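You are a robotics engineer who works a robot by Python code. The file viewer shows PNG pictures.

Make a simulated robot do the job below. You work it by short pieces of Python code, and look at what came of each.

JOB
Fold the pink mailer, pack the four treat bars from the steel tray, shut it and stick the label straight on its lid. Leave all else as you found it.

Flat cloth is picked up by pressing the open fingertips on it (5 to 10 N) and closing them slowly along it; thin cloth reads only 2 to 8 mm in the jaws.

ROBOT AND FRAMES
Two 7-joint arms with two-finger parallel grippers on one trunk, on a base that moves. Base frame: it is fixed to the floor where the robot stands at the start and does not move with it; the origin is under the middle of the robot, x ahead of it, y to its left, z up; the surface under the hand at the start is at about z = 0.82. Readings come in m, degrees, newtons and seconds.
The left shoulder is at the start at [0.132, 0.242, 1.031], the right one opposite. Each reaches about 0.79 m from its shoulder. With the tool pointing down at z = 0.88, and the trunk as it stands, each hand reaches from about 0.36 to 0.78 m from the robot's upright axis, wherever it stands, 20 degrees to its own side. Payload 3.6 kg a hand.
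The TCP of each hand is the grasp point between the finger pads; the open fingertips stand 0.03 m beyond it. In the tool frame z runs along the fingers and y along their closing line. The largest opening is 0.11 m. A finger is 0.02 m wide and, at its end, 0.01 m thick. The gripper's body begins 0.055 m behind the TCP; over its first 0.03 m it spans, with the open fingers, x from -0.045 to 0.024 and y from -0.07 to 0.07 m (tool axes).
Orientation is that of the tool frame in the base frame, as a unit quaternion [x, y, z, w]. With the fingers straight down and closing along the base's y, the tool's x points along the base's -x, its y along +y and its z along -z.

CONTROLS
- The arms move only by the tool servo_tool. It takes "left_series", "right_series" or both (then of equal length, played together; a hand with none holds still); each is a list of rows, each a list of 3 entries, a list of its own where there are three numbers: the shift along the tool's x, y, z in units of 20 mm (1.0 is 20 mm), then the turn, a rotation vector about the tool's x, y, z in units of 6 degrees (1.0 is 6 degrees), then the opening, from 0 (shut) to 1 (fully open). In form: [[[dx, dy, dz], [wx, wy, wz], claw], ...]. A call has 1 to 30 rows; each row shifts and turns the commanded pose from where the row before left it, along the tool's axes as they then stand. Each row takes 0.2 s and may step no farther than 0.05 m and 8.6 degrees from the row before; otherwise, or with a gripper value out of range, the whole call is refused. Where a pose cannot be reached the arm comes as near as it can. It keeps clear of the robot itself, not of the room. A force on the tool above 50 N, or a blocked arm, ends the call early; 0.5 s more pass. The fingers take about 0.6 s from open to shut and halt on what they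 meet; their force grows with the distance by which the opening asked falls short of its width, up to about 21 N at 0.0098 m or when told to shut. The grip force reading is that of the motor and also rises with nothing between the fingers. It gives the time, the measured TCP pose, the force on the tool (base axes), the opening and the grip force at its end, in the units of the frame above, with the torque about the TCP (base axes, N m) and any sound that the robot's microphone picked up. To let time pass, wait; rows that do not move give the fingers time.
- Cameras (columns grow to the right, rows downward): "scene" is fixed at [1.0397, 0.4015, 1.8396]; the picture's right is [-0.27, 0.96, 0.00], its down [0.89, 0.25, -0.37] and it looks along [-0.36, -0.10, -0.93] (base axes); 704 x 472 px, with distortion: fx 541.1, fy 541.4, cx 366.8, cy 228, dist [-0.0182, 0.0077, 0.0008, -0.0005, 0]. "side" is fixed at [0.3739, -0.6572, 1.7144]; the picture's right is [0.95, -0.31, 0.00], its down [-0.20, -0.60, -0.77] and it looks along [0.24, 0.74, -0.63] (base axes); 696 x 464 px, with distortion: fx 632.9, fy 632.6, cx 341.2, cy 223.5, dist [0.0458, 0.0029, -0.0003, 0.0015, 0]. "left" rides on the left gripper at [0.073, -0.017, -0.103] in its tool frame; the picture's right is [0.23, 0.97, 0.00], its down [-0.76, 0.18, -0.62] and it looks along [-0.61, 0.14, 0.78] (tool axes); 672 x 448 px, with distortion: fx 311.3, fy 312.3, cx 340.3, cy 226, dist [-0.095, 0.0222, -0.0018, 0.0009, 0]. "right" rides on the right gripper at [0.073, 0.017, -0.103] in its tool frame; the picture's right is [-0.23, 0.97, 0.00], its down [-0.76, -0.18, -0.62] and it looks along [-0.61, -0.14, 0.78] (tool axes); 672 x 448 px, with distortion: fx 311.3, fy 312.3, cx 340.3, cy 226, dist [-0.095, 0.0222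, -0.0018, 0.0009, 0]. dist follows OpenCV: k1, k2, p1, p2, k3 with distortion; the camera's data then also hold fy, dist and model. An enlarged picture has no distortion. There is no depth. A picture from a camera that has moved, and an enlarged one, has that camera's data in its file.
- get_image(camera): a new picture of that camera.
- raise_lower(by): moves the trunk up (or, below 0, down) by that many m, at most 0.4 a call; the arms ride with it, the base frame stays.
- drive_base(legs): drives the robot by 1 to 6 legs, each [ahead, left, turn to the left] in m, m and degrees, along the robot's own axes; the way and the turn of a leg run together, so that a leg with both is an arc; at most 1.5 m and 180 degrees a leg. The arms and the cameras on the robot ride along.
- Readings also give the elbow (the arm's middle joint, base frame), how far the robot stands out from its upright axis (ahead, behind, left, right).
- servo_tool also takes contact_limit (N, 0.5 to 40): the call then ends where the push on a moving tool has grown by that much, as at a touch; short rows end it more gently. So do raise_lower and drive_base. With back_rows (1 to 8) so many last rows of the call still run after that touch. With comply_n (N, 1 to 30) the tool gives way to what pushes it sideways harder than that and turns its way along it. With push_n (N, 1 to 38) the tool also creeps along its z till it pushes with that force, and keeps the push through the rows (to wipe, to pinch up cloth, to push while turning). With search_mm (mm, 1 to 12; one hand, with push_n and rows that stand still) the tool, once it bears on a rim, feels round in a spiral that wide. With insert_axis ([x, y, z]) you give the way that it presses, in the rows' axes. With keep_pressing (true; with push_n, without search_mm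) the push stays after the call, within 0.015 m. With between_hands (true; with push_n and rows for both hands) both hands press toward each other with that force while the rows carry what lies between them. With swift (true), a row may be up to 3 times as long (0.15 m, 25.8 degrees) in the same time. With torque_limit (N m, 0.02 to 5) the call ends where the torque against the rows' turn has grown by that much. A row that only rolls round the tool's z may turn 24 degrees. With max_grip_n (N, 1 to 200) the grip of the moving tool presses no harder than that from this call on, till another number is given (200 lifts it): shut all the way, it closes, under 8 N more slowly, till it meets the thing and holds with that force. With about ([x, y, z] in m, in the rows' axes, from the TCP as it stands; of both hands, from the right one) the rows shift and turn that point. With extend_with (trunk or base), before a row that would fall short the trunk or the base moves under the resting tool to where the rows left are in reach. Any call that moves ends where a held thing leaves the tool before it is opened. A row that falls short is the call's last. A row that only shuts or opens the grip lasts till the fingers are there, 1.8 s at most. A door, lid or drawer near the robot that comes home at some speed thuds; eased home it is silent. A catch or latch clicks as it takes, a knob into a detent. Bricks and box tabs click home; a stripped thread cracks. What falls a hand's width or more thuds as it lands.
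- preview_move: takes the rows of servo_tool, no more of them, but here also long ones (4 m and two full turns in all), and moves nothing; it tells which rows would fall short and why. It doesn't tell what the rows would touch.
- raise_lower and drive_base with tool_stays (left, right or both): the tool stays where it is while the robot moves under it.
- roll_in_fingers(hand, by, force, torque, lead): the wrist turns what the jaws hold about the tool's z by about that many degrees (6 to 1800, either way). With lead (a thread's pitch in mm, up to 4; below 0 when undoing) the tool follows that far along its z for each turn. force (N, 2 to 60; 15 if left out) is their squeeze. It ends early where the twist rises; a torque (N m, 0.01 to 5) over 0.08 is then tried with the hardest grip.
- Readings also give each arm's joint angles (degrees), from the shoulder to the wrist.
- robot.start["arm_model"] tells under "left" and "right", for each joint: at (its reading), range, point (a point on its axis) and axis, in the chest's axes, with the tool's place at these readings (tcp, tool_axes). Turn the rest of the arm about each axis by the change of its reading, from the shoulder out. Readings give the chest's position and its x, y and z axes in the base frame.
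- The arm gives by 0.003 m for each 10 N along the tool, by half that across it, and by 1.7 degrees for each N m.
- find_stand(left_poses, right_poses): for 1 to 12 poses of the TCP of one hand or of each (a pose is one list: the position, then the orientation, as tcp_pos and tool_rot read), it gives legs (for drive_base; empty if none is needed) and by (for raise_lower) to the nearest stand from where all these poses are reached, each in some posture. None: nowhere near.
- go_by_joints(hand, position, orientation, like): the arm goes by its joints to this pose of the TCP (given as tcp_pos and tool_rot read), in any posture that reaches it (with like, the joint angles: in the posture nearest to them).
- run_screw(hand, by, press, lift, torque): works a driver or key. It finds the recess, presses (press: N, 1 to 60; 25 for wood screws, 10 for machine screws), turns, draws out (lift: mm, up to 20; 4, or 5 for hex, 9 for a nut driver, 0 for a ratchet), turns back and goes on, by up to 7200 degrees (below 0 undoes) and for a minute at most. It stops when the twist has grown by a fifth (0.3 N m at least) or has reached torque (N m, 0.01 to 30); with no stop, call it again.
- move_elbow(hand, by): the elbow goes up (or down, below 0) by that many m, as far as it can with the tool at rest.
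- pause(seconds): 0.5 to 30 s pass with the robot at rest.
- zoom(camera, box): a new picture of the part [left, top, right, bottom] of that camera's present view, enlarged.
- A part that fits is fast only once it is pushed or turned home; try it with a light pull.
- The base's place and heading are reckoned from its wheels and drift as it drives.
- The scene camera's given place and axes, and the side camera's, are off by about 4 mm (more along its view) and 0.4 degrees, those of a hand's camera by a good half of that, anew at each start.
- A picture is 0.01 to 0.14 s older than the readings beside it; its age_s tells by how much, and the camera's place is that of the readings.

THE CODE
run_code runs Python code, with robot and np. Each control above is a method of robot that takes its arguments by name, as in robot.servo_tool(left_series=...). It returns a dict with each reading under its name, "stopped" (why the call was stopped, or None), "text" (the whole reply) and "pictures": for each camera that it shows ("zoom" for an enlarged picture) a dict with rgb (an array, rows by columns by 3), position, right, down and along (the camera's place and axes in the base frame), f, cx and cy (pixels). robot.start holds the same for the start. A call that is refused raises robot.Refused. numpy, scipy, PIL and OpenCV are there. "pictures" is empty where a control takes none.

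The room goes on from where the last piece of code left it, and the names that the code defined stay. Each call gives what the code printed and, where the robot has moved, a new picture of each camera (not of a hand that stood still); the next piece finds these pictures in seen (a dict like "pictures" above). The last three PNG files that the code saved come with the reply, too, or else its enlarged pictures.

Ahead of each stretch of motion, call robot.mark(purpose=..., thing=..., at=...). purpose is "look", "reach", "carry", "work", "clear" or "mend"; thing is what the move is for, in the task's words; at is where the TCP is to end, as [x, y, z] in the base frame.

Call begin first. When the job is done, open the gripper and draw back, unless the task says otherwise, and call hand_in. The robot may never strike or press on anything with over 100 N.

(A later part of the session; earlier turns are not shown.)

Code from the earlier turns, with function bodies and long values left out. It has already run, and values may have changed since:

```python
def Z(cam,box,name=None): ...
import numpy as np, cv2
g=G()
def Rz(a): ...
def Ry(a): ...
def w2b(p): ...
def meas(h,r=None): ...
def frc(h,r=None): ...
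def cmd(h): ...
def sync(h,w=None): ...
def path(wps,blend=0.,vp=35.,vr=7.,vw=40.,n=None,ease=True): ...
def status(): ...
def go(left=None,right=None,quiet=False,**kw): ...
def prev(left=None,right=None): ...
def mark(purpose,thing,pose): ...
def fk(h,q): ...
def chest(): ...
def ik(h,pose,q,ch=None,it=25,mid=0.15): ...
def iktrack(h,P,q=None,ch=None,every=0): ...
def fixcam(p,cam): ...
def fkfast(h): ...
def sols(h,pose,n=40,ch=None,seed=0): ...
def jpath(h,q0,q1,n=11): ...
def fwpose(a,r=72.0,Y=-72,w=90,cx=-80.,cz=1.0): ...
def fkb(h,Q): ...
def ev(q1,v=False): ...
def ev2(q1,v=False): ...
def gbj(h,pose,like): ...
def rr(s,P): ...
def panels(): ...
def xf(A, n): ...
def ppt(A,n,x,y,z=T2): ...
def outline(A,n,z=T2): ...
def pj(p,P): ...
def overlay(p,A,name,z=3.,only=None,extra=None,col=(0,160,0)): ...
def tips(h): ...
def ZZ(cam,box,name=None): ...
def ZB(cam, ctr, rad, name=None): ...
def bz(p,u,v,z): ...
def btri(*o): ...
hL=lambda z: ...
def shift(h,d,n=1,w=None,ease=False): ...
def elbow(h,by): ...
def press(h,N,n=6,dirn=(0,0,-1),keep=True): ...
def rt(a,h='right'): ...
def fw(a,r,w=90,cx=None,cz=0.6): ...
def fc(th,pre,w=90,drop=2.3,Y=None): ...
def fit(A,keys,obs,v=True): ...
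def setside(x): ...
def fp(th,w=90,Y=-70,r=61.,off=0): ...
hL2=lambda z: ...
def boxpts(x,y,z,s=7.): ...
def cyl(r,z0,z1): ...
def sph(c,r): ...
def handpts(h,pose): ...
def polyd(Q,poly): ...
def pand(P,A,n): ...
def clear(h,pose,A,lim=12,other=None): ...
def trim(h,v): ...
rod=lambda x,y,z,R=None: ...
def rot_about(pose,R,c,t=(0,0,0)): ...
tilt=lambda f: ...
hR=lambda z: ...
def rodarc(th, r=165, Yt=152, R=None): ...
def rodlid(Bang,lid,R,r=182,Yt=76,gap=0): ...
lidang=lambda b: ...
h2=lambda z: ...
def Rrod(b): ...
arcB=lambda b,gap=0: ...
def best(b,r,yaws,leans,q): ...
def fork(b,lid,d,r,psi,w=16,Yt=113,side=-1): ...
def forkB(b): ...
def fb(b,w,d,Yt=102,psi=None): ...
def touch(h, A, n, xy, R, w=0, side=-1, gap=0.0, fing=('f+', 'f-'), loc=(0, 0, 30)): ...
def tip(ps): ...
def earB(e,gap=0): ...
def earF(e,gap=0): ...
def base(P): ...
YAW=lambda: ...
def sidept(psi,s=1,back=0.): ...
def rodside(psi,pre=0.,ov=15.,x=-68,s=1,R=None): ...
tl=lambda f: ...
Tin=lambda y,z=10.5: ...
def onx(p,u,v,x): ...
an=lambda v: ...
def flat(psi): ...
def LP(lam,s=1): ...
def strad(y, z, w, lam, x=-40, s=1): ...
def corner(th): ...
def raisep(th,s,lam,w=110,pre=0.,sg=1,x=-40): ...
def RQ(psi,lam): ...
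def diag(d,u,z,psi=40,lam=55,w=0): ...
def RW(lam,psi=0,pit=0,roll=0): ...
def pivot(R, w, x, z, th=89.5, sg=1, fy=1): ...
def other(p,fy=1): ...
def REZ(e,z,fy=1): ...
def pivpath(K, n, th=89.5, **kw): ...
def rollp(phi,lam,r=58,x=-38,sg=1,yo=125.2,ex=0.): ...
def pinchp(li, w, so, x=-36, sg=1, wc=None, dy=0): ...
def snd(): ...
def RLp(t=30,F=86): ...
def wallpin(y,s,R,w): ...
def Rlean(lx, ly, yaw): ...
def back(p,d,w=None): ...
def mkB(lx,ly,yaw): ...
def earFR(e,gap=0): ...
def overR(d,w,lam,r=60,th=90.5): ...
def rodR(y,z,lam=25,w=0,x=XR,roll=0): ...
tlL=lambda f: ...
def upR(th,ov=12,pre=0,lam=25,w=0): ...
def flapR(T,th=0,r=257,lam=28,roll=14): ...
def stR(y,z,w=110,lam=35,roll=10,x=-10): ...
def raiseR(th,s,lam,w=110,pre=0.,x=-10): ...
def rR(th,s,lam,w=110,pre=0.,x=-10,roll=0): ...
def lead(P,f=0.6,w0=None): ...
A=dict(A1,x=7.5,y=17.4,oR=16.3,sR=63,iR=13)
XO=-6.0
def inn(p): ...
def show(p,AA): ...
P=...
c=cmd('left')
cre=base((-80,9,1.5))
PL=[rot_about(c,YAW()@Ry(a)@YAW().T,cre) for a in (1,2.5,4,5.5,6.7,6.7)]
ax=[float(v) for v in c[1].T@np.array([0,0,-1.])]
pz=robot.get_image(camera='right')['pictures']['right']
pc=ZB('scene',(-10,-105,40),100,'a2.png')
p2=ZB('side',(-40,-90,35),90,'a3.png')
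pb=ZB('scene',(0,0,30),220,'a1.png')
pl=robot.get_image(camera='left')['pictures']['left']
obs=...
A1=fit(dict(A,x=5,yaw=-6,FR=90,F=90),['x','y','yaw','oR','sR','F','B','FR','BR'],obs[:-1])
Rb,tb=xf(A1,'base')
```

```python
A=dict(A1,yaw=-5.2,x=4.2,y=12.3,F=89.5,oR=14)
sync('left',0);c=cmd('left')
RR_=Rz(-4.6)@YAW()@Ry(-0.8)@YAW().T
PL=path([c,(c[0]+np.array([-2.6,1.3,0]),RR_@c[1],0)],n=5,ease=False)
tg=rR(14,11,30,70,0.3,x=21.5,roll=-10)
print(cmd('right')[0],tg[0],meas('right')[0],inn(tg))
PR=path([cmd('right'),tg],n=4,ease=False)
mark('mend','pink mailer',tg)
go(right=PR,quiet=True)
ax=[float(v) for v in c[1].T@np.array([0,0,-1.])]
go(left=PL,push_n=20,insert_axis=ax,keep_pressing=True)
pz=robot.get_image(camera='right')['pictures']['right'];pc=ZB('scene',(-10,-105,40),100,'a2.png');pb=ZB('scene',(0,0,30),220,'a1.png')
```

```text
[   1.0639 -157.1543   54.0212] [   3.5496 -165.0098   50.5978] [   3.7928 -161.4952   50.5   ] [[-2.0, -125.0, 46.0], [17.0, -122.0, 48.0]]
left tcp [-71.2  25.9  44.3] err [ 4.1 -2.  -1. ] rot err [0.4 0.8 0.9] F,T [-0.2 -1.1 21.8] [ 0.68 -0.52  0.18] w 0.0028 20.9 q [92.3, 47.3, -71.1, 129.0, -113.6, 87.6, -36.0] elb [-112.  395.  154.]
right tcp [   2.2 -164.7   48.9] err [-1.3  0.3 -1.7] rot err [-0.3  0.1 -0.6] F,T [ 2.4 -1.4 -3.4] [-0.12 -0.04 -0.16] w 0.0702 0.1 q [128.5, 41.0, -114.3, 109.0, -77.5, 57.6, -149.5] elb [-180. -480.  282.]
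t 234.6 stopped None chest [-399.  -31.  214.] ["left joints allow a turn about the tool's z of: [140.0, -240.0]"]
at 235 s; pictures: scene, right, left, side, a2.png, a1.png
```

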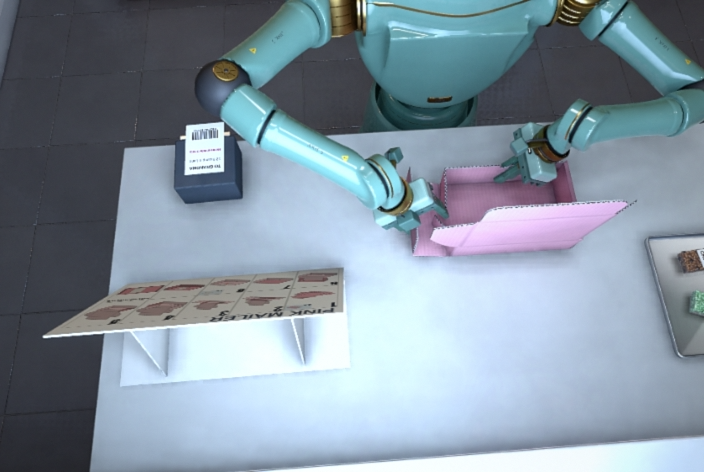

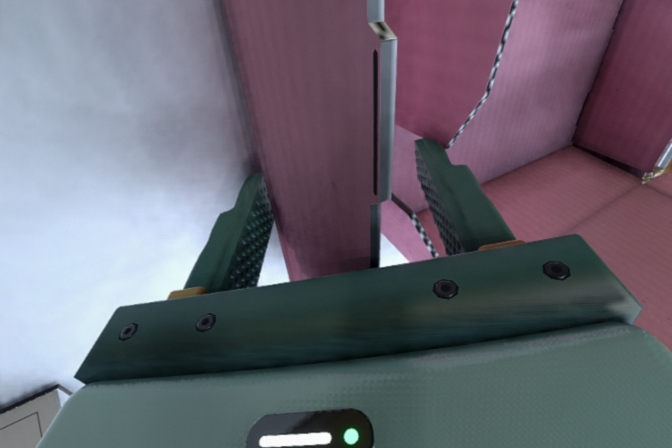

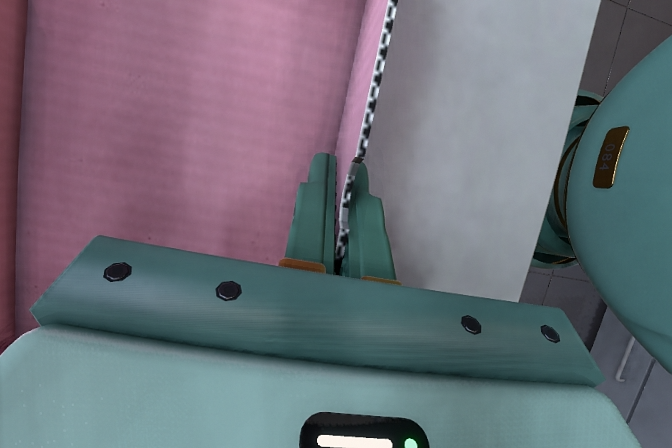

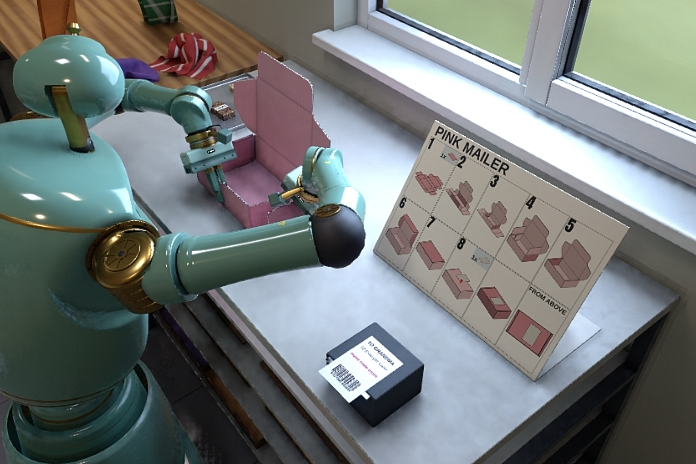

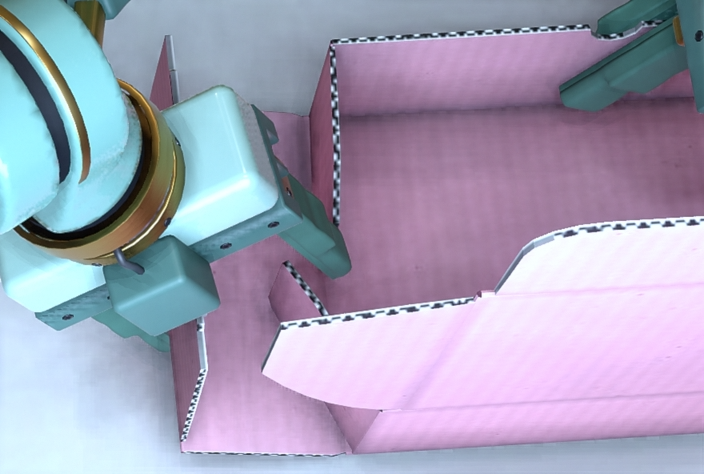

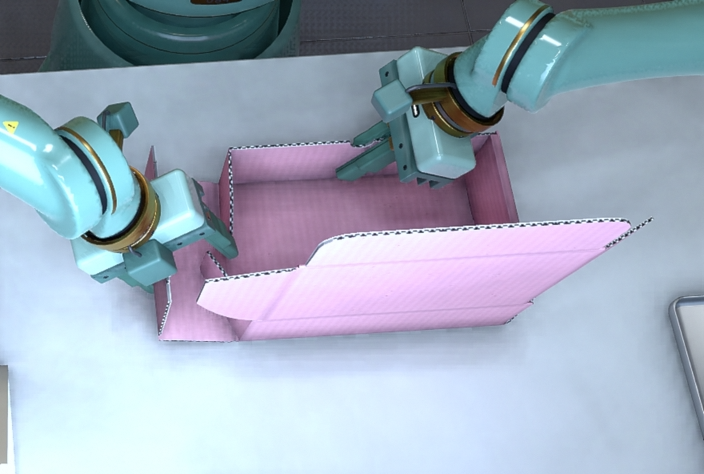

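```python
obs=[(pc,167,36,'iR',(-73.3,-274,1.5)),(pc,332,42,'F',(-152,-120,1.5)),(pc,204,371,'iR',(73.3,-274,1.5)),(pc,181,452,'oR',(80.5,-197,1.5)),(pc,348,456,'base',(80,-124,1.5)),(pc,309,116,'base',(-80,-124,1.5)),
(pb,504,324,'base',(80,124,1.5)),(pb,497,133,'oL',(-80.5,197,1.5)),(pc,262,372,'dR',(220.5,-176,1.5)),
(pz,447,147,'FR',(-135,-194.5,1.5)),(pc,335,225,'FR',(-135,-194.5,1.5)),(pc,285,263,'BR',(135,-194.5,1.5)),(pc,269,300,'BR',(86,-194.5,1.5)),(pz,413,214,'BR',(135,-194.5,1.5))]
A1=fit(A,['x','y','yaw','oR','sR','F','B','FR','BR'],obs)
for n,x in (('FR',-135),('FR',-86),('BR',135),('BR',86)): print(n,x,ppt(dict(A1,x=0,y=0,yaw=0),n,x,-194.5).round(1))
Rb,tb=xf(A1,'base');tob=lambda P:(Rb.T@(np.array(P)-tb).T).T
print(tob(tips('right')))
print('FRtip',tob(btri((pz,447,147),(pc,335,225))[0]),'BRtip',tob(btri((pz,413,214),(pc,285,263))[0]))
pq=Z('right',(340,90,500,270),'a1.png')
```

```text
{'x': 4.3, 'y': 10.7, 'yaw': -5.5, 'oR': 14.5, 'sR': 65.6, 'F': 91.4, 'B': 84.7, 'FR': 86.1, 'BR': 66.9} res mm [ 0.5  0.5  0.7  0.7 -0.5 -0.3  0.5  0.1 -1.4 -0.4 -2.9  0.3  1.6  1.3  1.  -1.4 -0.2  0.5 -1.  -1.5  0.5 -1.   0.5  0.9  1.1  0.1 -1.7 -0.6]
FR -135 [  -4.4 -125.1   54.7]
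FR -86 [  -5.5 -125.1    5.7]
BR 135 [  16.8 -149.2   62.6]
BR 86 [  12.3 -149.2   13.8]
[[  -1.0045 -131.3681   39.0859]
 [  10.8527 -191.5079    4.8713]
 [  18.7081 -128.4491   40.7866]
 [  30.5653 -188.5889    6.572 ]]
FRtip [  -3.0785 -125.5732   56.    ] BRtip [  16.4156 -149.6154   64.8   ]
at 235 s; pictures: a1.png
```

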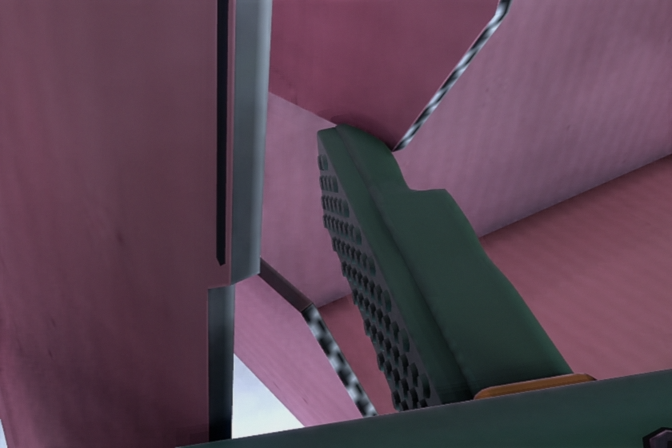

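```python
A=dict(A1)
trim('right',(-0.8,0.2,-1.5))
K=[(34,70,21,-10.5),(38,70,19,-11),(42,70,15.5,-11.5),(43,68,12,-12),(42.5,63,10,-12),(41,57,9,-12),(39.5,51,9,-12.5),(38,45,9,-13),(36,40,9,-13.5),(34,35,9,-14),(32,31,9,-14),(31,29,9,-14)]
P=[rR(14.5,11,l,w,0.5,x,ro) for l,w,x,ro in K]
print(cmd('right')[0],rR(14.5,11,30,70,0.5,21,-10)[0])
for p in P:
    print(round(p[2]),inn(p),{k:v for k,v in clear('right',p,A,lim=6,other=cmd('left')).items() if k[-2:] not in ('oR','sR')})
iktrack('right',P)
```

```text
[   2.7496 -164.8098   49.0978] [   2.256  -166.2192   51.1709]
70 [[-3.0, -127.0, 51.0], [16.0, -124.0, 53.0]] {'f+:FR': -0.3, 'f+:BR': 4.7, 'f-:iR': 4.0, 'f-:table': 1.1}
70 [[-6.0, -129.0, 56.0], [14.0, -126.0, 58.0]] {'f+:FR': 2.3, 'f+:BR': 5.2, 'f-:iR': 4.5, 'f-:table': 0.7}
70 [[-10.0, -132.0, 60.0], [9.0, -130.0, 63.0]] {'f-:iR': 5.0, 'f-:table': 0.3}
68 [[-14.0, -135.0, 60.0], [6.0, -132.0, 62.0]] {'f-:iR': 5.1, 'f-:table': 0.1}
63 [[-15.0, -138.0, 56.0], [5.0, -135.0, 58.0]] {'f+:iR': 2.5, 'f-:iR': 5.1, 'f-:table': 0.2}
57 [[-15.0, -142.0, 50.0], [5.0, -138.0, 53.0]] {'f+:iR': -0.2, 'f-:iR': 4.9, 'f-:table': 0.3}
51 [[-14.0, -146.0, 45.0], [6.0, -142.0, 48.0]] {'f+:iR': -1.3, 'f-:iR': 4.7, 'f-:table': 0.3}
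45 [[-13.0, -150.0, 40.0], [6.0, -146.0, 43.0]] {'f+:BR': 5.6, 'f+:iR': -1.4, 'f-:iR': 4.5, 'f-:table': 0.3}
40 [[-12.0, -153.0, 35.0], [7.0, -149.0, 38.0]] {'f+:BR': 5.6, 'f+:iR': -1.5, 'f-:iR': 4.3, 'f-:table': 0.4}
35 [[-12.0, -157.0, 31.0], [8.0, -153.0, 34.0]] {'f+:BR': 5.7, 'f+:iR': -1.5, 'f-:iR': 4.0, 'f-:table': 0.6}
31 [[-11.0, -160.0, 28.0], [9.0, -156.0, 30.0]] {'f+:iR': -1.4, 'f-:iR': 3.8, 'f-:table': 0.8}
29 [[-10.0, -161.0, 26.0], [9.0, -157.0, 28.0]] {'f+:iR': -1.5, 'f-:iR': 3.6, 'f-:table': 0.9}
right ik worst 0.0 min margin 12.2 q [ 121.   47. -107.  112.  -84.   62. -155.] elbow [-196. -505.  251.]
at 235 s; pictures: none, as the robot has not moved
```

```python
P=[rR(15.3,9.8,l,w,0.6,x,ro) for l,w,x,ro in K[:-1]]
mark('reach','right back ear of the mailer',P[-1])
go(right=lead(P,0.4)+[P[-1]])
pz=robot.get_image(camera='right')['pictures']['right'];pq=Z('right',(270,90,470,270),'a1.png');pc=ZB('scene',(-10,-105,40),100,'a2.png')
```

```text
left tcp [-72.4  27.7  43.7] err [ 2.9 -0.2 -1.6] rot err [0.2 0.8 0.5] F,T [-1.   0.5 19. ] [ 0.52 -0.53  0.  ] w 0.0028 20.6 q [92.0, 47.5, -71.1, 128.9, -113.2, 87.4, -36.6] elb [-113.  400.  150.]
right tcp [ -10.2 -184.4   43.9] err [-1.1 -0.7  0.8] rot err [ 0.4  0.3 -0.5] F,T [-0.2 -0.8 -0.8] [-0.03 -0.01 -0.09] w 0.03 1.9 q [126.7, 46.8, -114.0, 112.1, -77.6, 56.5, -155.8] elb [-199. -505.  269.]
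t 237.3 stopped None chest [-400.  -33.  215.] ["right joints allow a turn about the tool's z of: [350.0, -10.0]"]
at 237 s; pictures: scene, right, side, a1.png, a2.png
```

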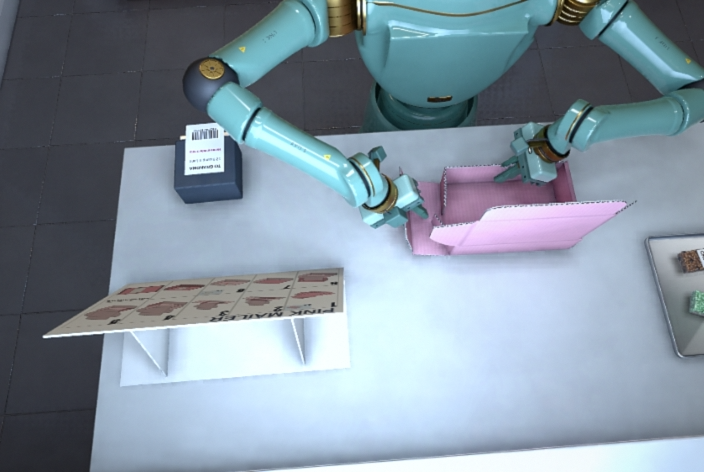

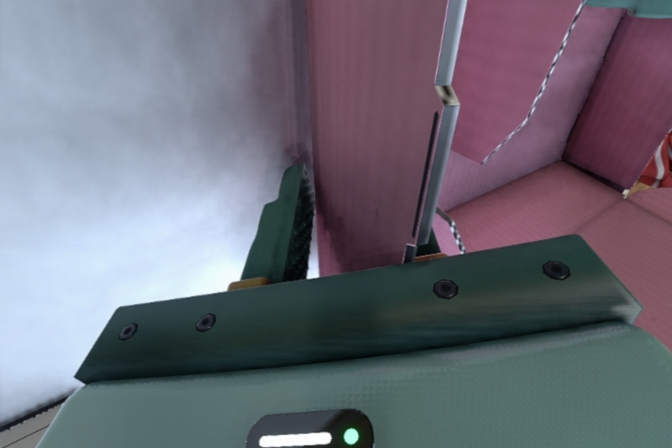

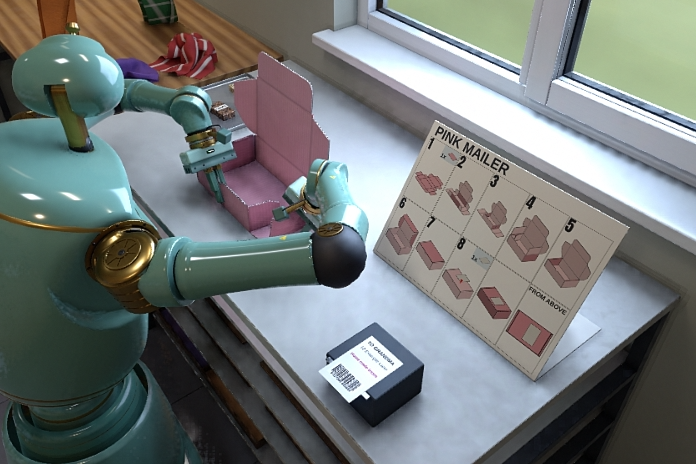

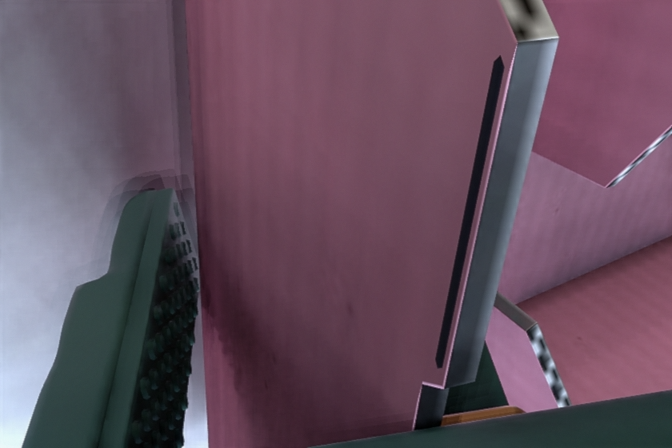

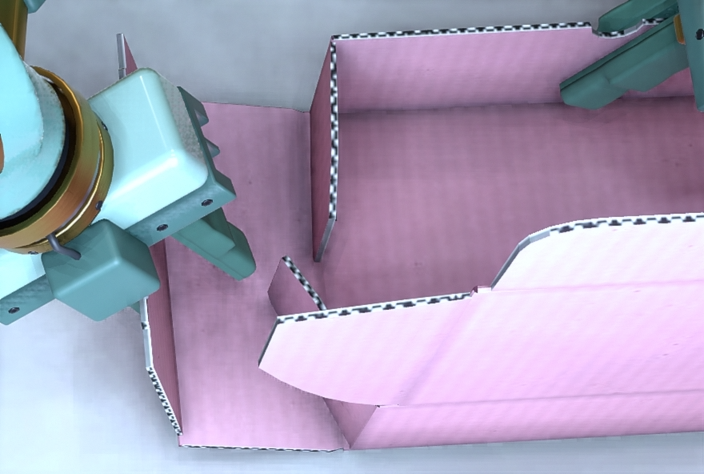

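```python
A=dict(A,x=3.0,y=11.2,yaw=-5.7)
XO=10.8
K=[(31.5,31,-9),(31,31,-3.5),(30,31,2),(29.5,31,7),(29,34,10),(28,40,10),(27,47,9.5),(26,54,8.5),(25,60,8),(25,63,7.5)]
P=[rR(15.3,10.3,l,w,0.6,XO,ro) for l,w,ro in K]
print(cmd('right')[0],rR(15.3,9.8,32,31,0.6,XO,-14)[0]);print([inn(p) for p in P])
mark('work','right back ear of the mailer',P[-1])
go(right=P+[P[-1]])
pz=robot.get_image(camera='right')['pictures']['right'];pc=ZB('scene',(-10,-105,40),100,'a2.png')
```

```text
[  -9.1457 -183.7165   43.1342] [  -9.3331 -183.3472   43.1342]
[[[-5.0, -158.0, 30.0], [14.0, -155.0, 32.0]], [[-2.0, -155.0, 31.0], [18.0, -154.0, 32.0]], [[2.0, -154.0, 31.0], [22.0, -155.0, 31.0]], [[6.0, -154.0, 30.0], [26.0, -156.0, 29.0]], [[9.0, -152.0, 31.0], [28.0, -155.0, 30.0]], [[10.0, -146.0, 33.0], [29.0, -150.0, 32.0]], [[10.0, -140.0, 36.0], [30.0, -143.0, 34.0]], [[10.0, -133.0, 38.0], [30.0, -136.0, 37.0]], [[11.0, -128.0, 39.0], [30.0, -130.0, 38.0]], [[10.0, -125.0, 41.0], [30.0, -127.0, 39.0]]]
left tcp [-70.3  27.3  44. ] err [ 4.9 -0.6 -1.3] rot err [0.4 0.6 1. ] F,T [ 1.5  3.4 21.6] [ 0.51 -0.53  0.16] w 0.0028 21.4 q [91.7, 47.5, -71.2, 128.8, -113.7, 87.2, -36.3] elb [-115.  396.  153.]
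right tcp [   0.4 -168.    50.6] err [ 0.  -2.5  0.8] rot err [-0.4  0.2 -0. ] F,T [ 0.5 -6.9  0.4] [-0.26  0.05  0.11] w 0.0642 2.6 q [131.5, 38.2, -117.2, 108.6, -78.9, 60.3, -130.5] elb [-175. -468.  297.]
t 240.5 stopped None chest [-400.  -32.  217.] ["right joints allow a turn about the tool's z of: [320.0, -40.0]"]
at 241 s; pictures: scene, right, side, a2.png
```

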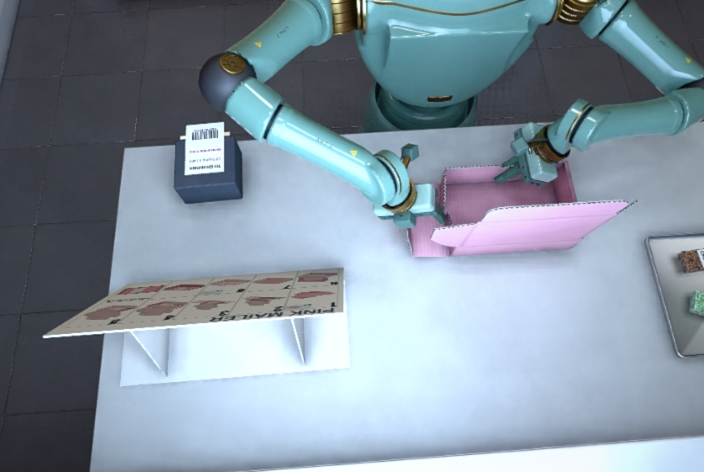

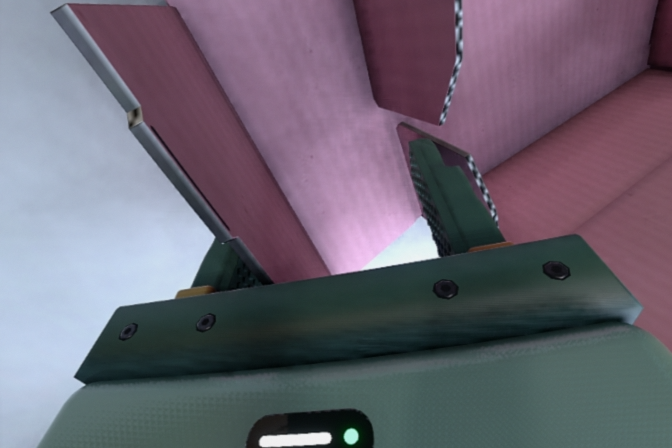

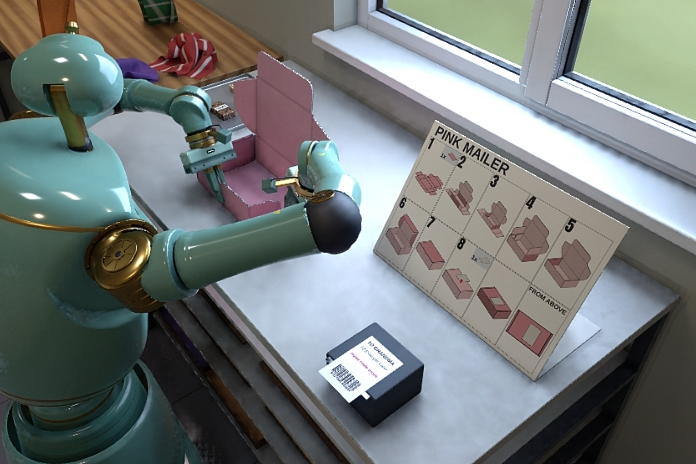

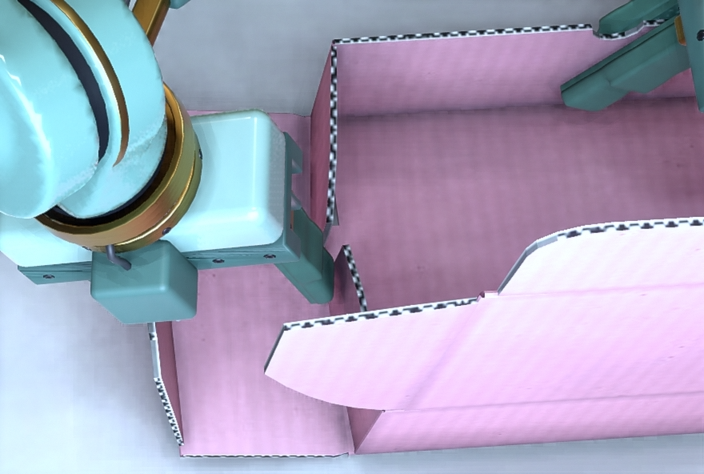

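```python
A=dict(A,x=4.5,y=10.0,yaw=-5.3);XO=9.5
K=[(16.5,9.8,29,64,7),(19,9.5,32,65,6.5),(22,9.5,33,64,6),(25.5,9.8,32,61,6),(29,10.3,30,58,6),(33,11,28,55,6),(37,11.5,26,54,6),(41,12,25,54,6),(45,13,25,56,6)]
P=[rR(t,s,l,w,1.0,XO,ro) for t,s,l,w,ro in K]
print(cmd('right')[0],meas('right')[0],P[0][0]);print([inn(p)[1] for p in P])
mark('work','right side wall of the mailer',P[-1])
go(right=P,contact_limit=11);snd()
pz=robot.get_image(camera='right')['pictures']['right'];pc=ZB('scene',(-10,-105,40),100,'a2.png');p2=ZB('side',(-30,-110,45),100,'a3.png')
```

```text
[   0.3563 -165.4233   49.8171] [   0.3943 -167.9682   50.6   ] [   1.4822 -167.5967   53.156 ]
[[28.0, -127.0, 47.0], [28.0, -127.0, 54.0], [27.0, -127.0, 58.0], [27.0, -127.0, 59.0], [27.0, -126.0, 59.0], [26.0, -125.0, 59.0], [26.0, -123.0, 61.0], [26.0, -119.0, 63.0], [26.0, -113.0, 67.0]]
left tcp [-69.4  27.   43. ] err [ 5.9 -0.9 -2.3] rot err [0.3 1.  0.9] F,T [ 3.8  2.1 18.9] [ 0.57 -0.42  0.17] w 0.0028 21.5 q [91.9, 47.4, -71.3, 128.6, -113.6, 87.4, -36.3] elb [-117.  398.  152.]
right tcp [   2.3 -149.7   78.1] err [ 0.1  0.1 -0.4] rot err [-0. -0.  0.] F,T [-0.7 -4.3  1.4] [-0.16 -0.01  0.05] w 0.056 1.5 q [133.3, 36.2, -114.1, 107.3, -77.5, 63.5, -131.7] elb [-172. -457.  312.]
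t 243.0 stopped None chest [-400.  -32.  217.] ["right joints allow a turn about the tool's z of: [330.0, -40.0]"]
extra: []
at 243 s; pictures: scene, right, side, a2.png, a3.png
```

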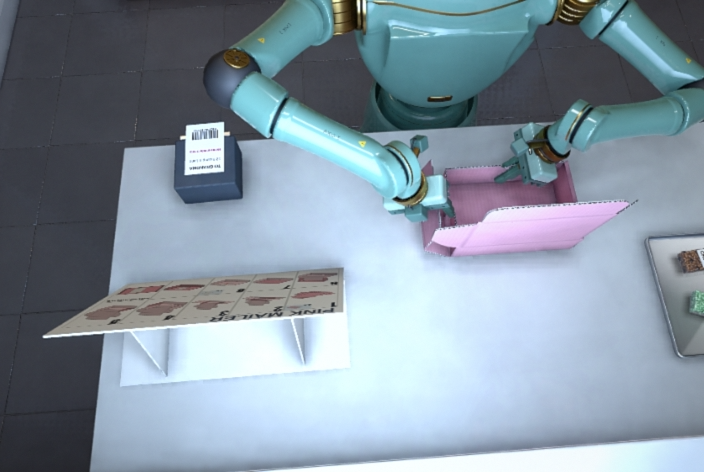

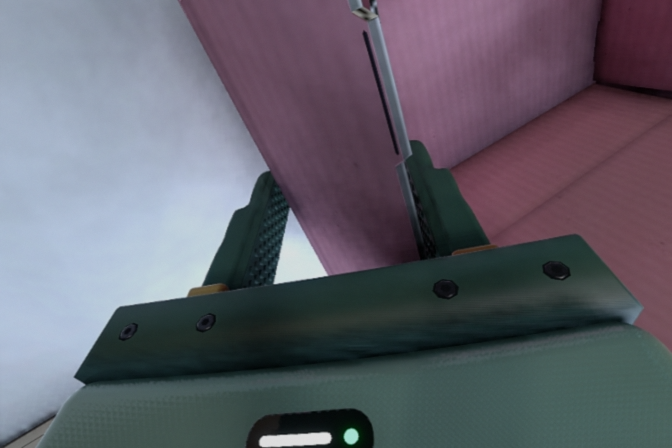

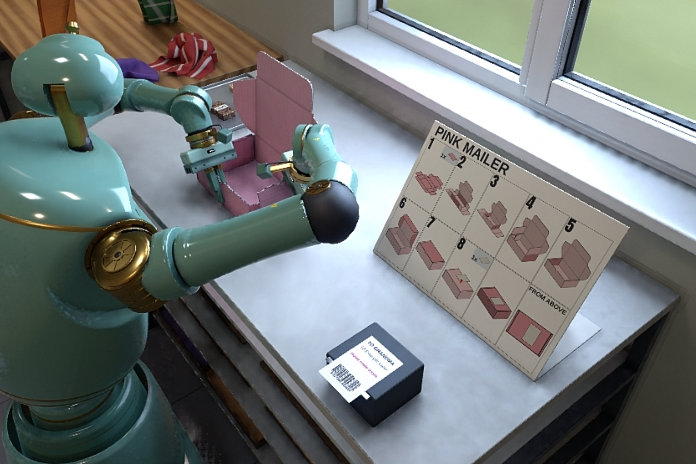

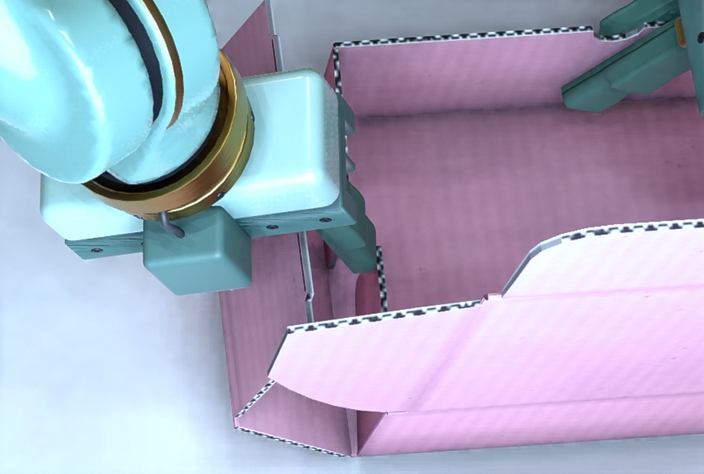

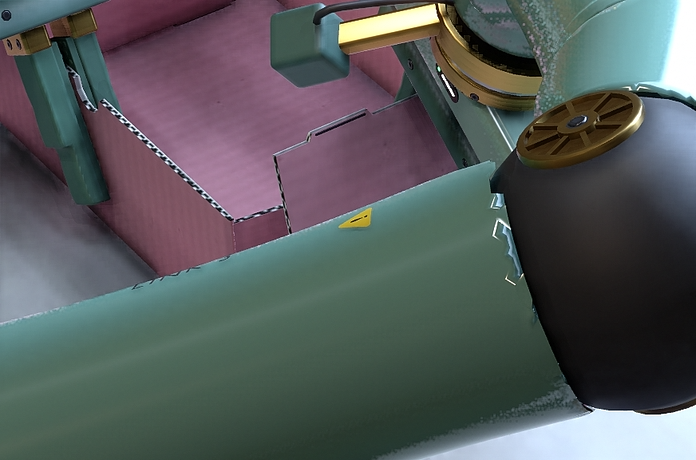

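```python
K=[(47,13.3,29,57,5),(50,13.6,33,62,4),(54,14,35,72,3),(59,14.5,36,84,2),(65,15,37,96,1),(71,15,38,104,0),(77,15,39,106,0),(83,15,40,106,0),(87,15,40,104,0),(89.5,15,40,100,0)]
P=[rR(t,s,l,w,0.6 if t<60 else 0,XO,ro) for t,s,l,w,ro in K]
for p,k in zip(P,K): print(inn(p)[1],{a:b for a,b in clear('right',p,dict(A,oR=k[0],sR=54,iR=11,FR=88,BR=86),lim=20,other=cmd('left')).items() if a[:2]!='f-'})
iktrack('right',P)
go(right=P,contact_limit=12);snd()
pz=robot.get_image(camera='right')['pictures']['right'];pc=ZB('scene',(-10,-90,50),110,'a2.png');p2=ZB('side',(-30,-90,55),110,'a3.png')
```

```text
[25.0, -112.0, 74.0] {'f+:FR': 17.3, 'f+:BR': 4.0, 'f+:iR': -1.5}
[24.0, -106.0, 83.0] {'f+:BR': 13.9, 'f+:iR': -1.4}
[24.0, -94.0, 95.0] {'f+:iR': 1.0}
[23.0, -80.0, 106.0] {'f+:iR': 8.7}
[21.0, -66.0, 118.0] {'f+:iR': 16.7}
[20.0, -55.0, 127.0] {}
[20.0, -49.0, 133.0] {}
[20.0, -44.0, 136.0] {}
[19.0, -41.0, 136.0] {}
[20.0, -42.0, 134.0] {'f+:iR': 19.8}
right ik worst 0.0 min margin 34.5 q [ 128.   37. -105.  107.  -71.   54. -136.] elbow [-165. -460.  293.]
left tcp [-69.7  27.   43. ] err [ 5.5 -0.9 -2.3] rot err [0.3 1.  0.9] F,T [ 2.3  2.8 19. ] [ 0.61 -0.41  0.15] w 0.0028 21.3 q [92.1, 47.4, -71.2, 128.7, -113.4, 87.6, -36.3] elb [-115.  400.  150.]
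right tcp [  4.7 -97.7 119.6] err [ 0.6 -0.3  1. ] rot err [ 0.   0.2 -0.1] F,T [ 0.3 -1.2  0.6] [-0.09  0.01 -0.01] w 0.1001 0.9 q [128.5, 36.6, -104.9, 107.0, -70.1, 54.8, -135.7] elb [-165. -459.  293.]
t 246.6 stopped None chest [-400.  -32.  215.] ["right joints allow a turn about the tool's z of: [350.0, -40.0]"]
extra: []
at 247 s; pictures: scene, right, side, a2.png, a3.png
```

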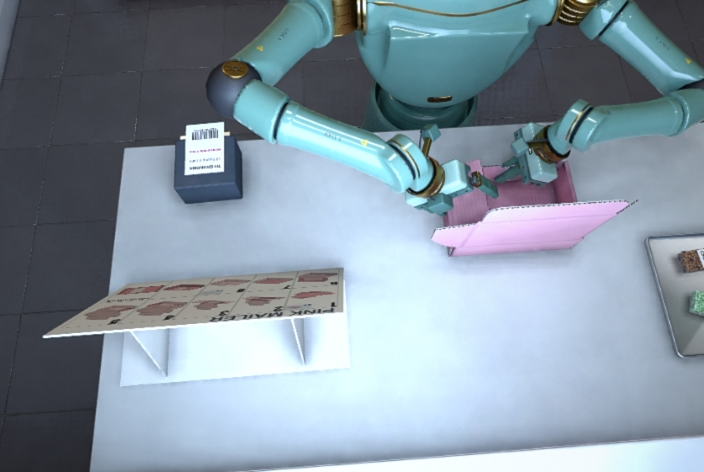

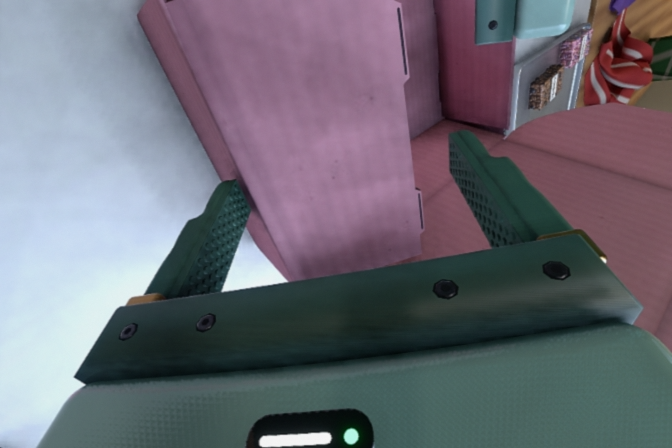

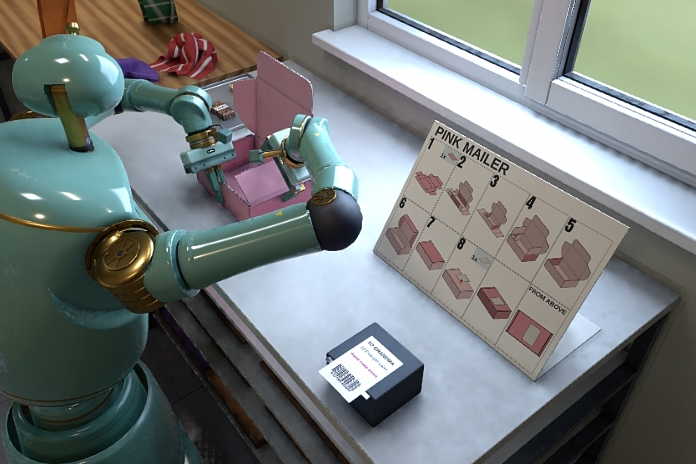

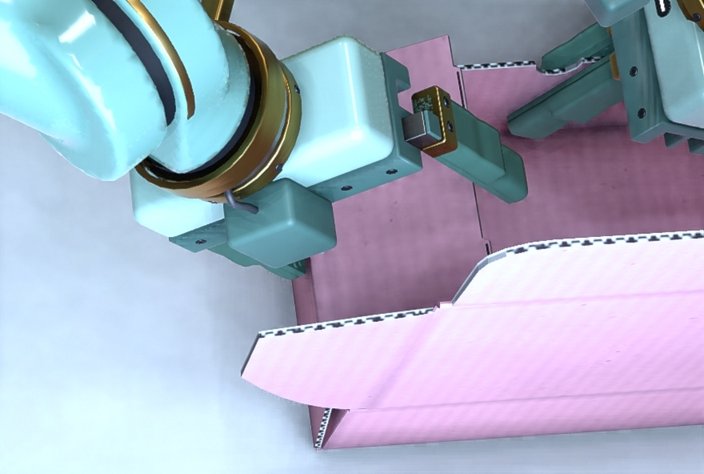

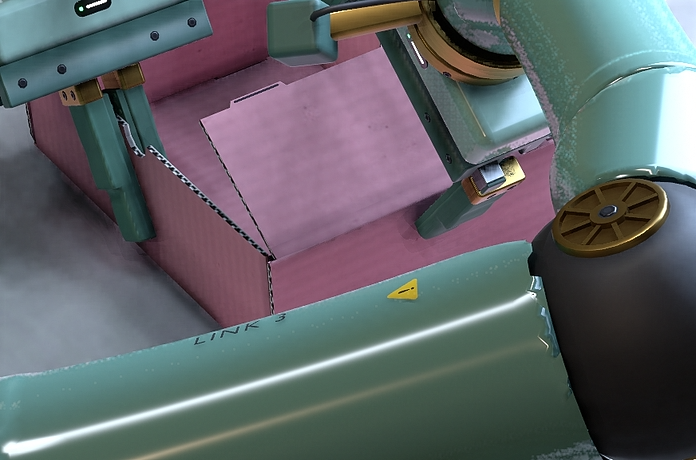

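```python
Rb,tb=xf(A,'base');tob=lambda P:(Rb.T@(np.array(P)-tb).T).T
print('flap tip',tob(btri((pc,447,37),(p2,202,122))[0]),'back corner',tob(bz(pc,317,448,1.5)),tob(tips('right')))
def rollu(phi,lam,r=62,x=XO,sg=-1,yo=125.2):
    sl=min(phi+79,103.);a=np.radians(sl);f=np.radians(phi)
    H=np.array([124,74.5])+7*np.array([-np.sin(a),np.cos(a)])
    Pi=H+r*np.array([-np.cos(f),-np.sin(f)])+1.5*np.array([-np.sin(f),np.cos(f)])
    l=np.radians(lam)
    if lam>=0: w=(yo-Pi[0])/np.cos(l)
    else: w=(np.array([yo,74.5])-Pi)@np.array([np.cos(l),-np.sin(l)])
    O=Pi+w*np.array([np.cos(l),-np.sin(l)])
    return strad(O[0],O[1],w,lam,x=x,s=sg)
W=[cmd('right')]+[rollu(f,l,r) for f,l,r in [(-30,39,60),(-20,32,60),(-10,26,60),(0,20,60),(10,14,60.5),(20,8.5,61),(30,3.5,61.5),(40,-1,62),(50,-5,62),(60,-8,62.5),(69,-9,63)]]
P=path(W,n=19)
for p in P[::2]: print(other(p,-1),round(p[2]),round((p[0]+p[1]@np.array([0,-p[2]/2,30]))[2]),{k:v for k,v in clear('right',p,dict(A,oR=90,sR=100,iR=70),lim=25,other=cmd('left')).items() if k[0]!='f'})
print(W[-1][0],W[-1][2],pinchp(9,W[-1][2],55,x=XO,sg=-1)[0])
iktrack('right',P);prev(right=P)
```

```text
flap tip [-73.0973 -59.7073 115.3   ] back corner [  78.9168 -121.0278    1.5   ] [[   0.2545  -49.5813  128.8298]
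 [  -0.1134 -126.2649   64.4909]
 [  20.2543  -49.6061  128.7451]
 [  19.8864 -126.2898   64.4061]]
[  9. -56. 121.] 91 64 {}
[ 10. -65. 106.] 74 62 {}
[ 10. -61.  96.] 74 59 {}
[ 10. -58.  85.] 73 55 {}
[ 10. -57.  73.] 72 51 {}
[ 10. -58.  61.] 69 47 {}
[ 10. -61.  48.] 64 42 {'other': 35}
[ 10. -68.  36.] 58 36 {'other': 24}
[ 10. -80.  23.] 51 29 {'other': 19}
[ 10. -93.  15.] 41 21 {'other': 24}
[  3.915  -99.1529  47.4823] 40.9672124662096 [  3.8837 -99.4906  46.6034]
right ik worst 0.0 min margin 23.5 q [ 139.    4. -124.   92.  -84.   84. -133.] elbow [-127. -297.  354.]
preview: every row is in reach
at 247 s; pictures: scene, side
```

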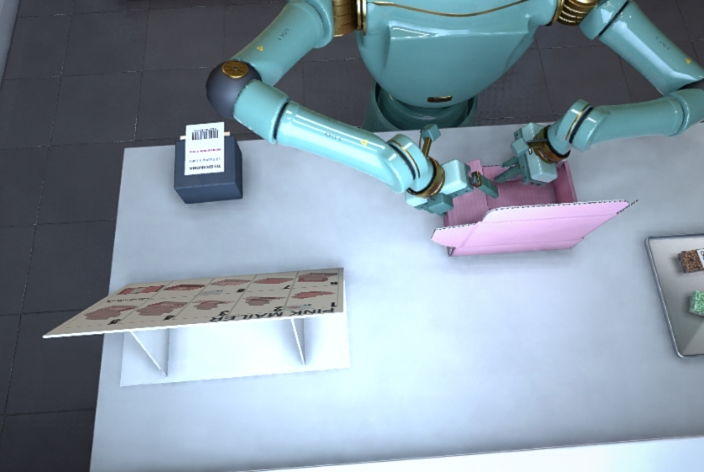

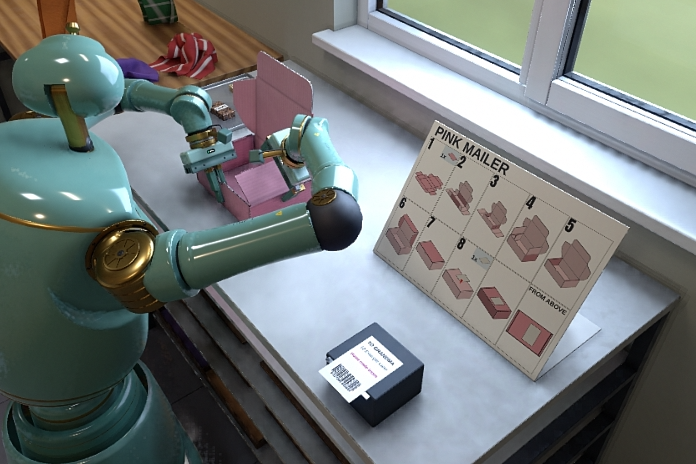

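```python
A=dict(A,y=11.5)
W=[cmd('right'),strad(125.2,63,84,43,x=XO,s=-1)]+[rollu(f,l,r) for f,l,r in [(-31,40,60),(-20,32.5,60),(-10,26,60),(0,20,60),(10,14,60.5),(20,9,61),(30,4.5,61.5),(40,0.5,62),(50,-3,62),(60,-6.5,62.5),(69,-9,63)]]
P=path(W,n=20)
print([other(p,-1)[1:].tolist() for p in P[:6]])
mark('work','right inner wall of the mailer',P[-1])
go(right=P[:11],quiet=False)
pc=ZB('scene',(-10,-90,50),110,'a2.png');p2=ZB('side',(-30,-90,55),110,'a3.png')
```

```text
[[-58.0, 124.0], [-66.0, 116.0], [-67.0, 109.0], [-64.0, 105.0], [-62.0, 100.0], [-60.0, 95.0]]
left tcp [-69.7  27.3  43. ] err [ 5.6 -0.6 -2.3] rot err [0.4 0.9 1.1] F,T [ 3.2  1.1 19.5] [ 0.56 -0.42  0.17] w 0.0028 21.1 q [91.7, 47.5, -71.4, 128.6, -113.7, 87.3, -36.3] elb [-113.  396.  158.]
right tcp [  5.9 -88.7  86.9] err [ 1.  -0.9 -0.2] rot err [ 0.4  0.1 -0.4] F,T [-0.1 -0.6  0.9] [ 0.05 -0.01 -0.01] w 0.0705 0.9 q [136.7, 19.7, -114.9, 99.9, -78.0, 68.9, -130.6] elb [-141. -382.  342.]
t 250.1 stopped None chest [-400.  -31.  217.] ["right joints allow a turn about the tool's z of: [330.0, -40.0]"]
at 250 s; pictures: scene, right, side, a2.png, a3.png
```

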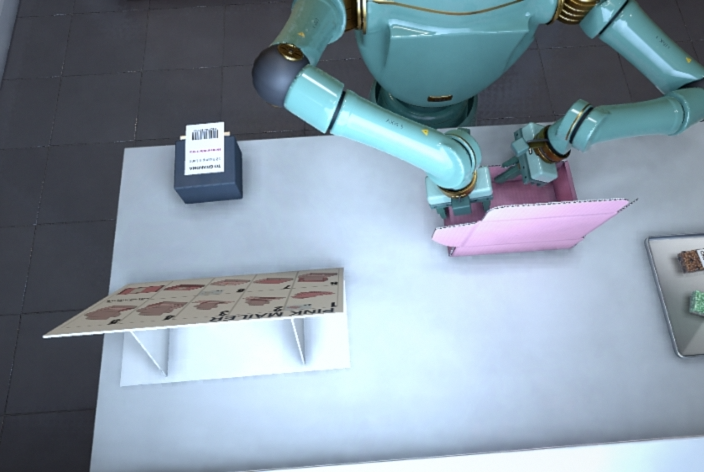

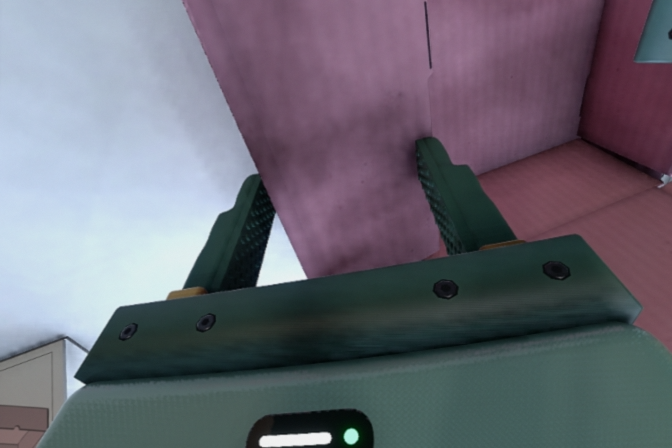

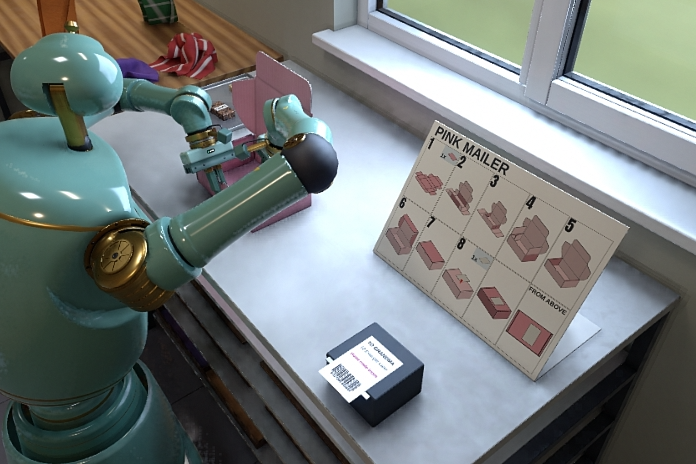

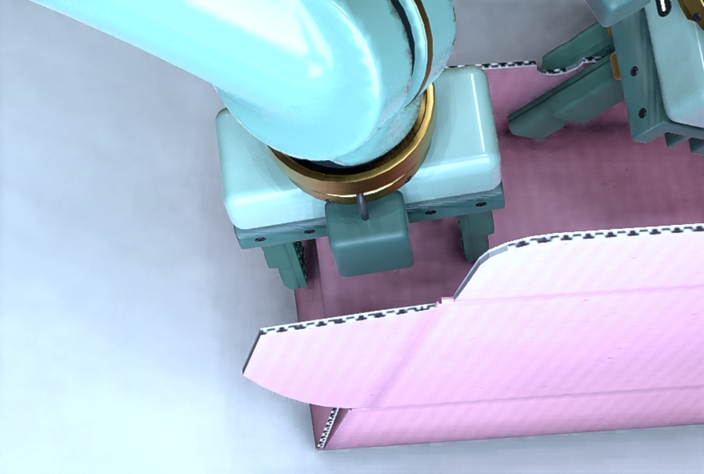

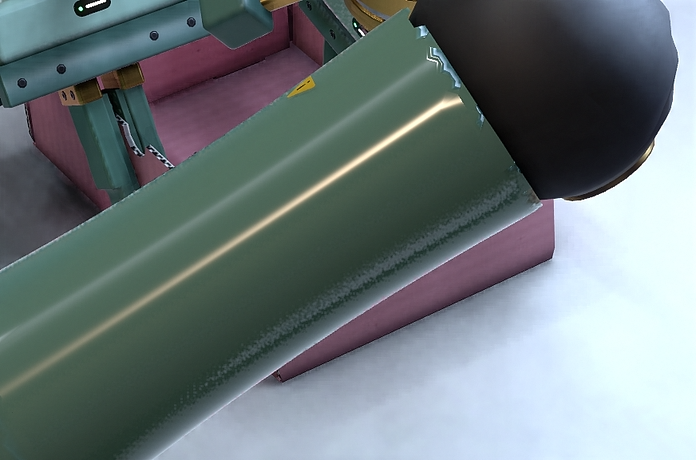

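```python
go(right=P[11:])
print(g.last['right_gripper_width'])
F_=frc('right')[0]
if g.last['stopped'] is None and np.linalg.norm(F_)<9 and g.last['right_gripper_width']<0.046:
    seq=[(9,39,34),(9,36,26),(8.5,33,20),(7.5,29,15),(6.5,25,10),(5.3,21,5),(4,17.5,2),(2.5,14,2),(1,11.5,2)]
    Q=[pinchp(l,w,56,x=XO,sg=-1,wc=wc,dy=-0.8) for l,w,wc in seq]
    go(right=Q+[Q[-1]]*2);snd()
pc=ZB('scene',(-10,-90,50),110,'a2.png')
```

```text
left tcp [-69.7  27.4  43. ] err [ 5.5 -0.5 -2.3] rot err [0.4 0.9 1.1] F,T [ 1.9 -0.2 19. ] [ 0.63 -0.48  0.21] w 0.0028 21.2 q [91.7, 47.4, -71.4, 128.5, -113.7, 87.3, -36.3] elb [-113.  396.  158.]
right tcp [  4.2 -99.3  47.8] err [ 0.3 -1.7  0.3] rot err [0.3 0.2 0. ] F,T [-0.   2.1  0.8] [ 0.05 -0.02 -0.01] w 0.042 0.2 q [138.9, 3.7, -124.2, 91.5, -82.6, 83.1, -133.1] elb [-126. -294.  356.]
t 252.2 stopped None chest [-400.  -31.  217.] ["right joints allow a turn about the tool's z of: [310.0, -40.0]"]
0.042
left tcp [-70.6  27.5  43.1] err [ 4.7 -0.4 -2.2] rot err [0.4 1.  0.8] F,T [ 2.2  1.2 19.2] [ 0.51 -0.42  0.14] w 0.0028 20.5 q [91.6, 47.5, -71.4, 128.6, -113.6, 87.3, -36.5] elb [-113.  396.  158.]
right tcp [   2.7 -108.9   48.1] err [-0.3 -0.7 -0.3] rot err [ 0.6  0.  -0.2] F,T [ 1.7 -1.4  4.3] [0.24 0.05 0.2 ] w 0.0089 20.5 q [137.9, 11.5, -122.0, 97.0, -82.8, 76.6, -131.0] elb [-132. -342.  353.]
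t 254.5 stopped None chest [-400.  -31.  217.] ["right joints allow a turn about the tool's z of: [320.0, -40.0]"]
extra: []
at 255 s; pictures: scene, right, side, a2.png
```

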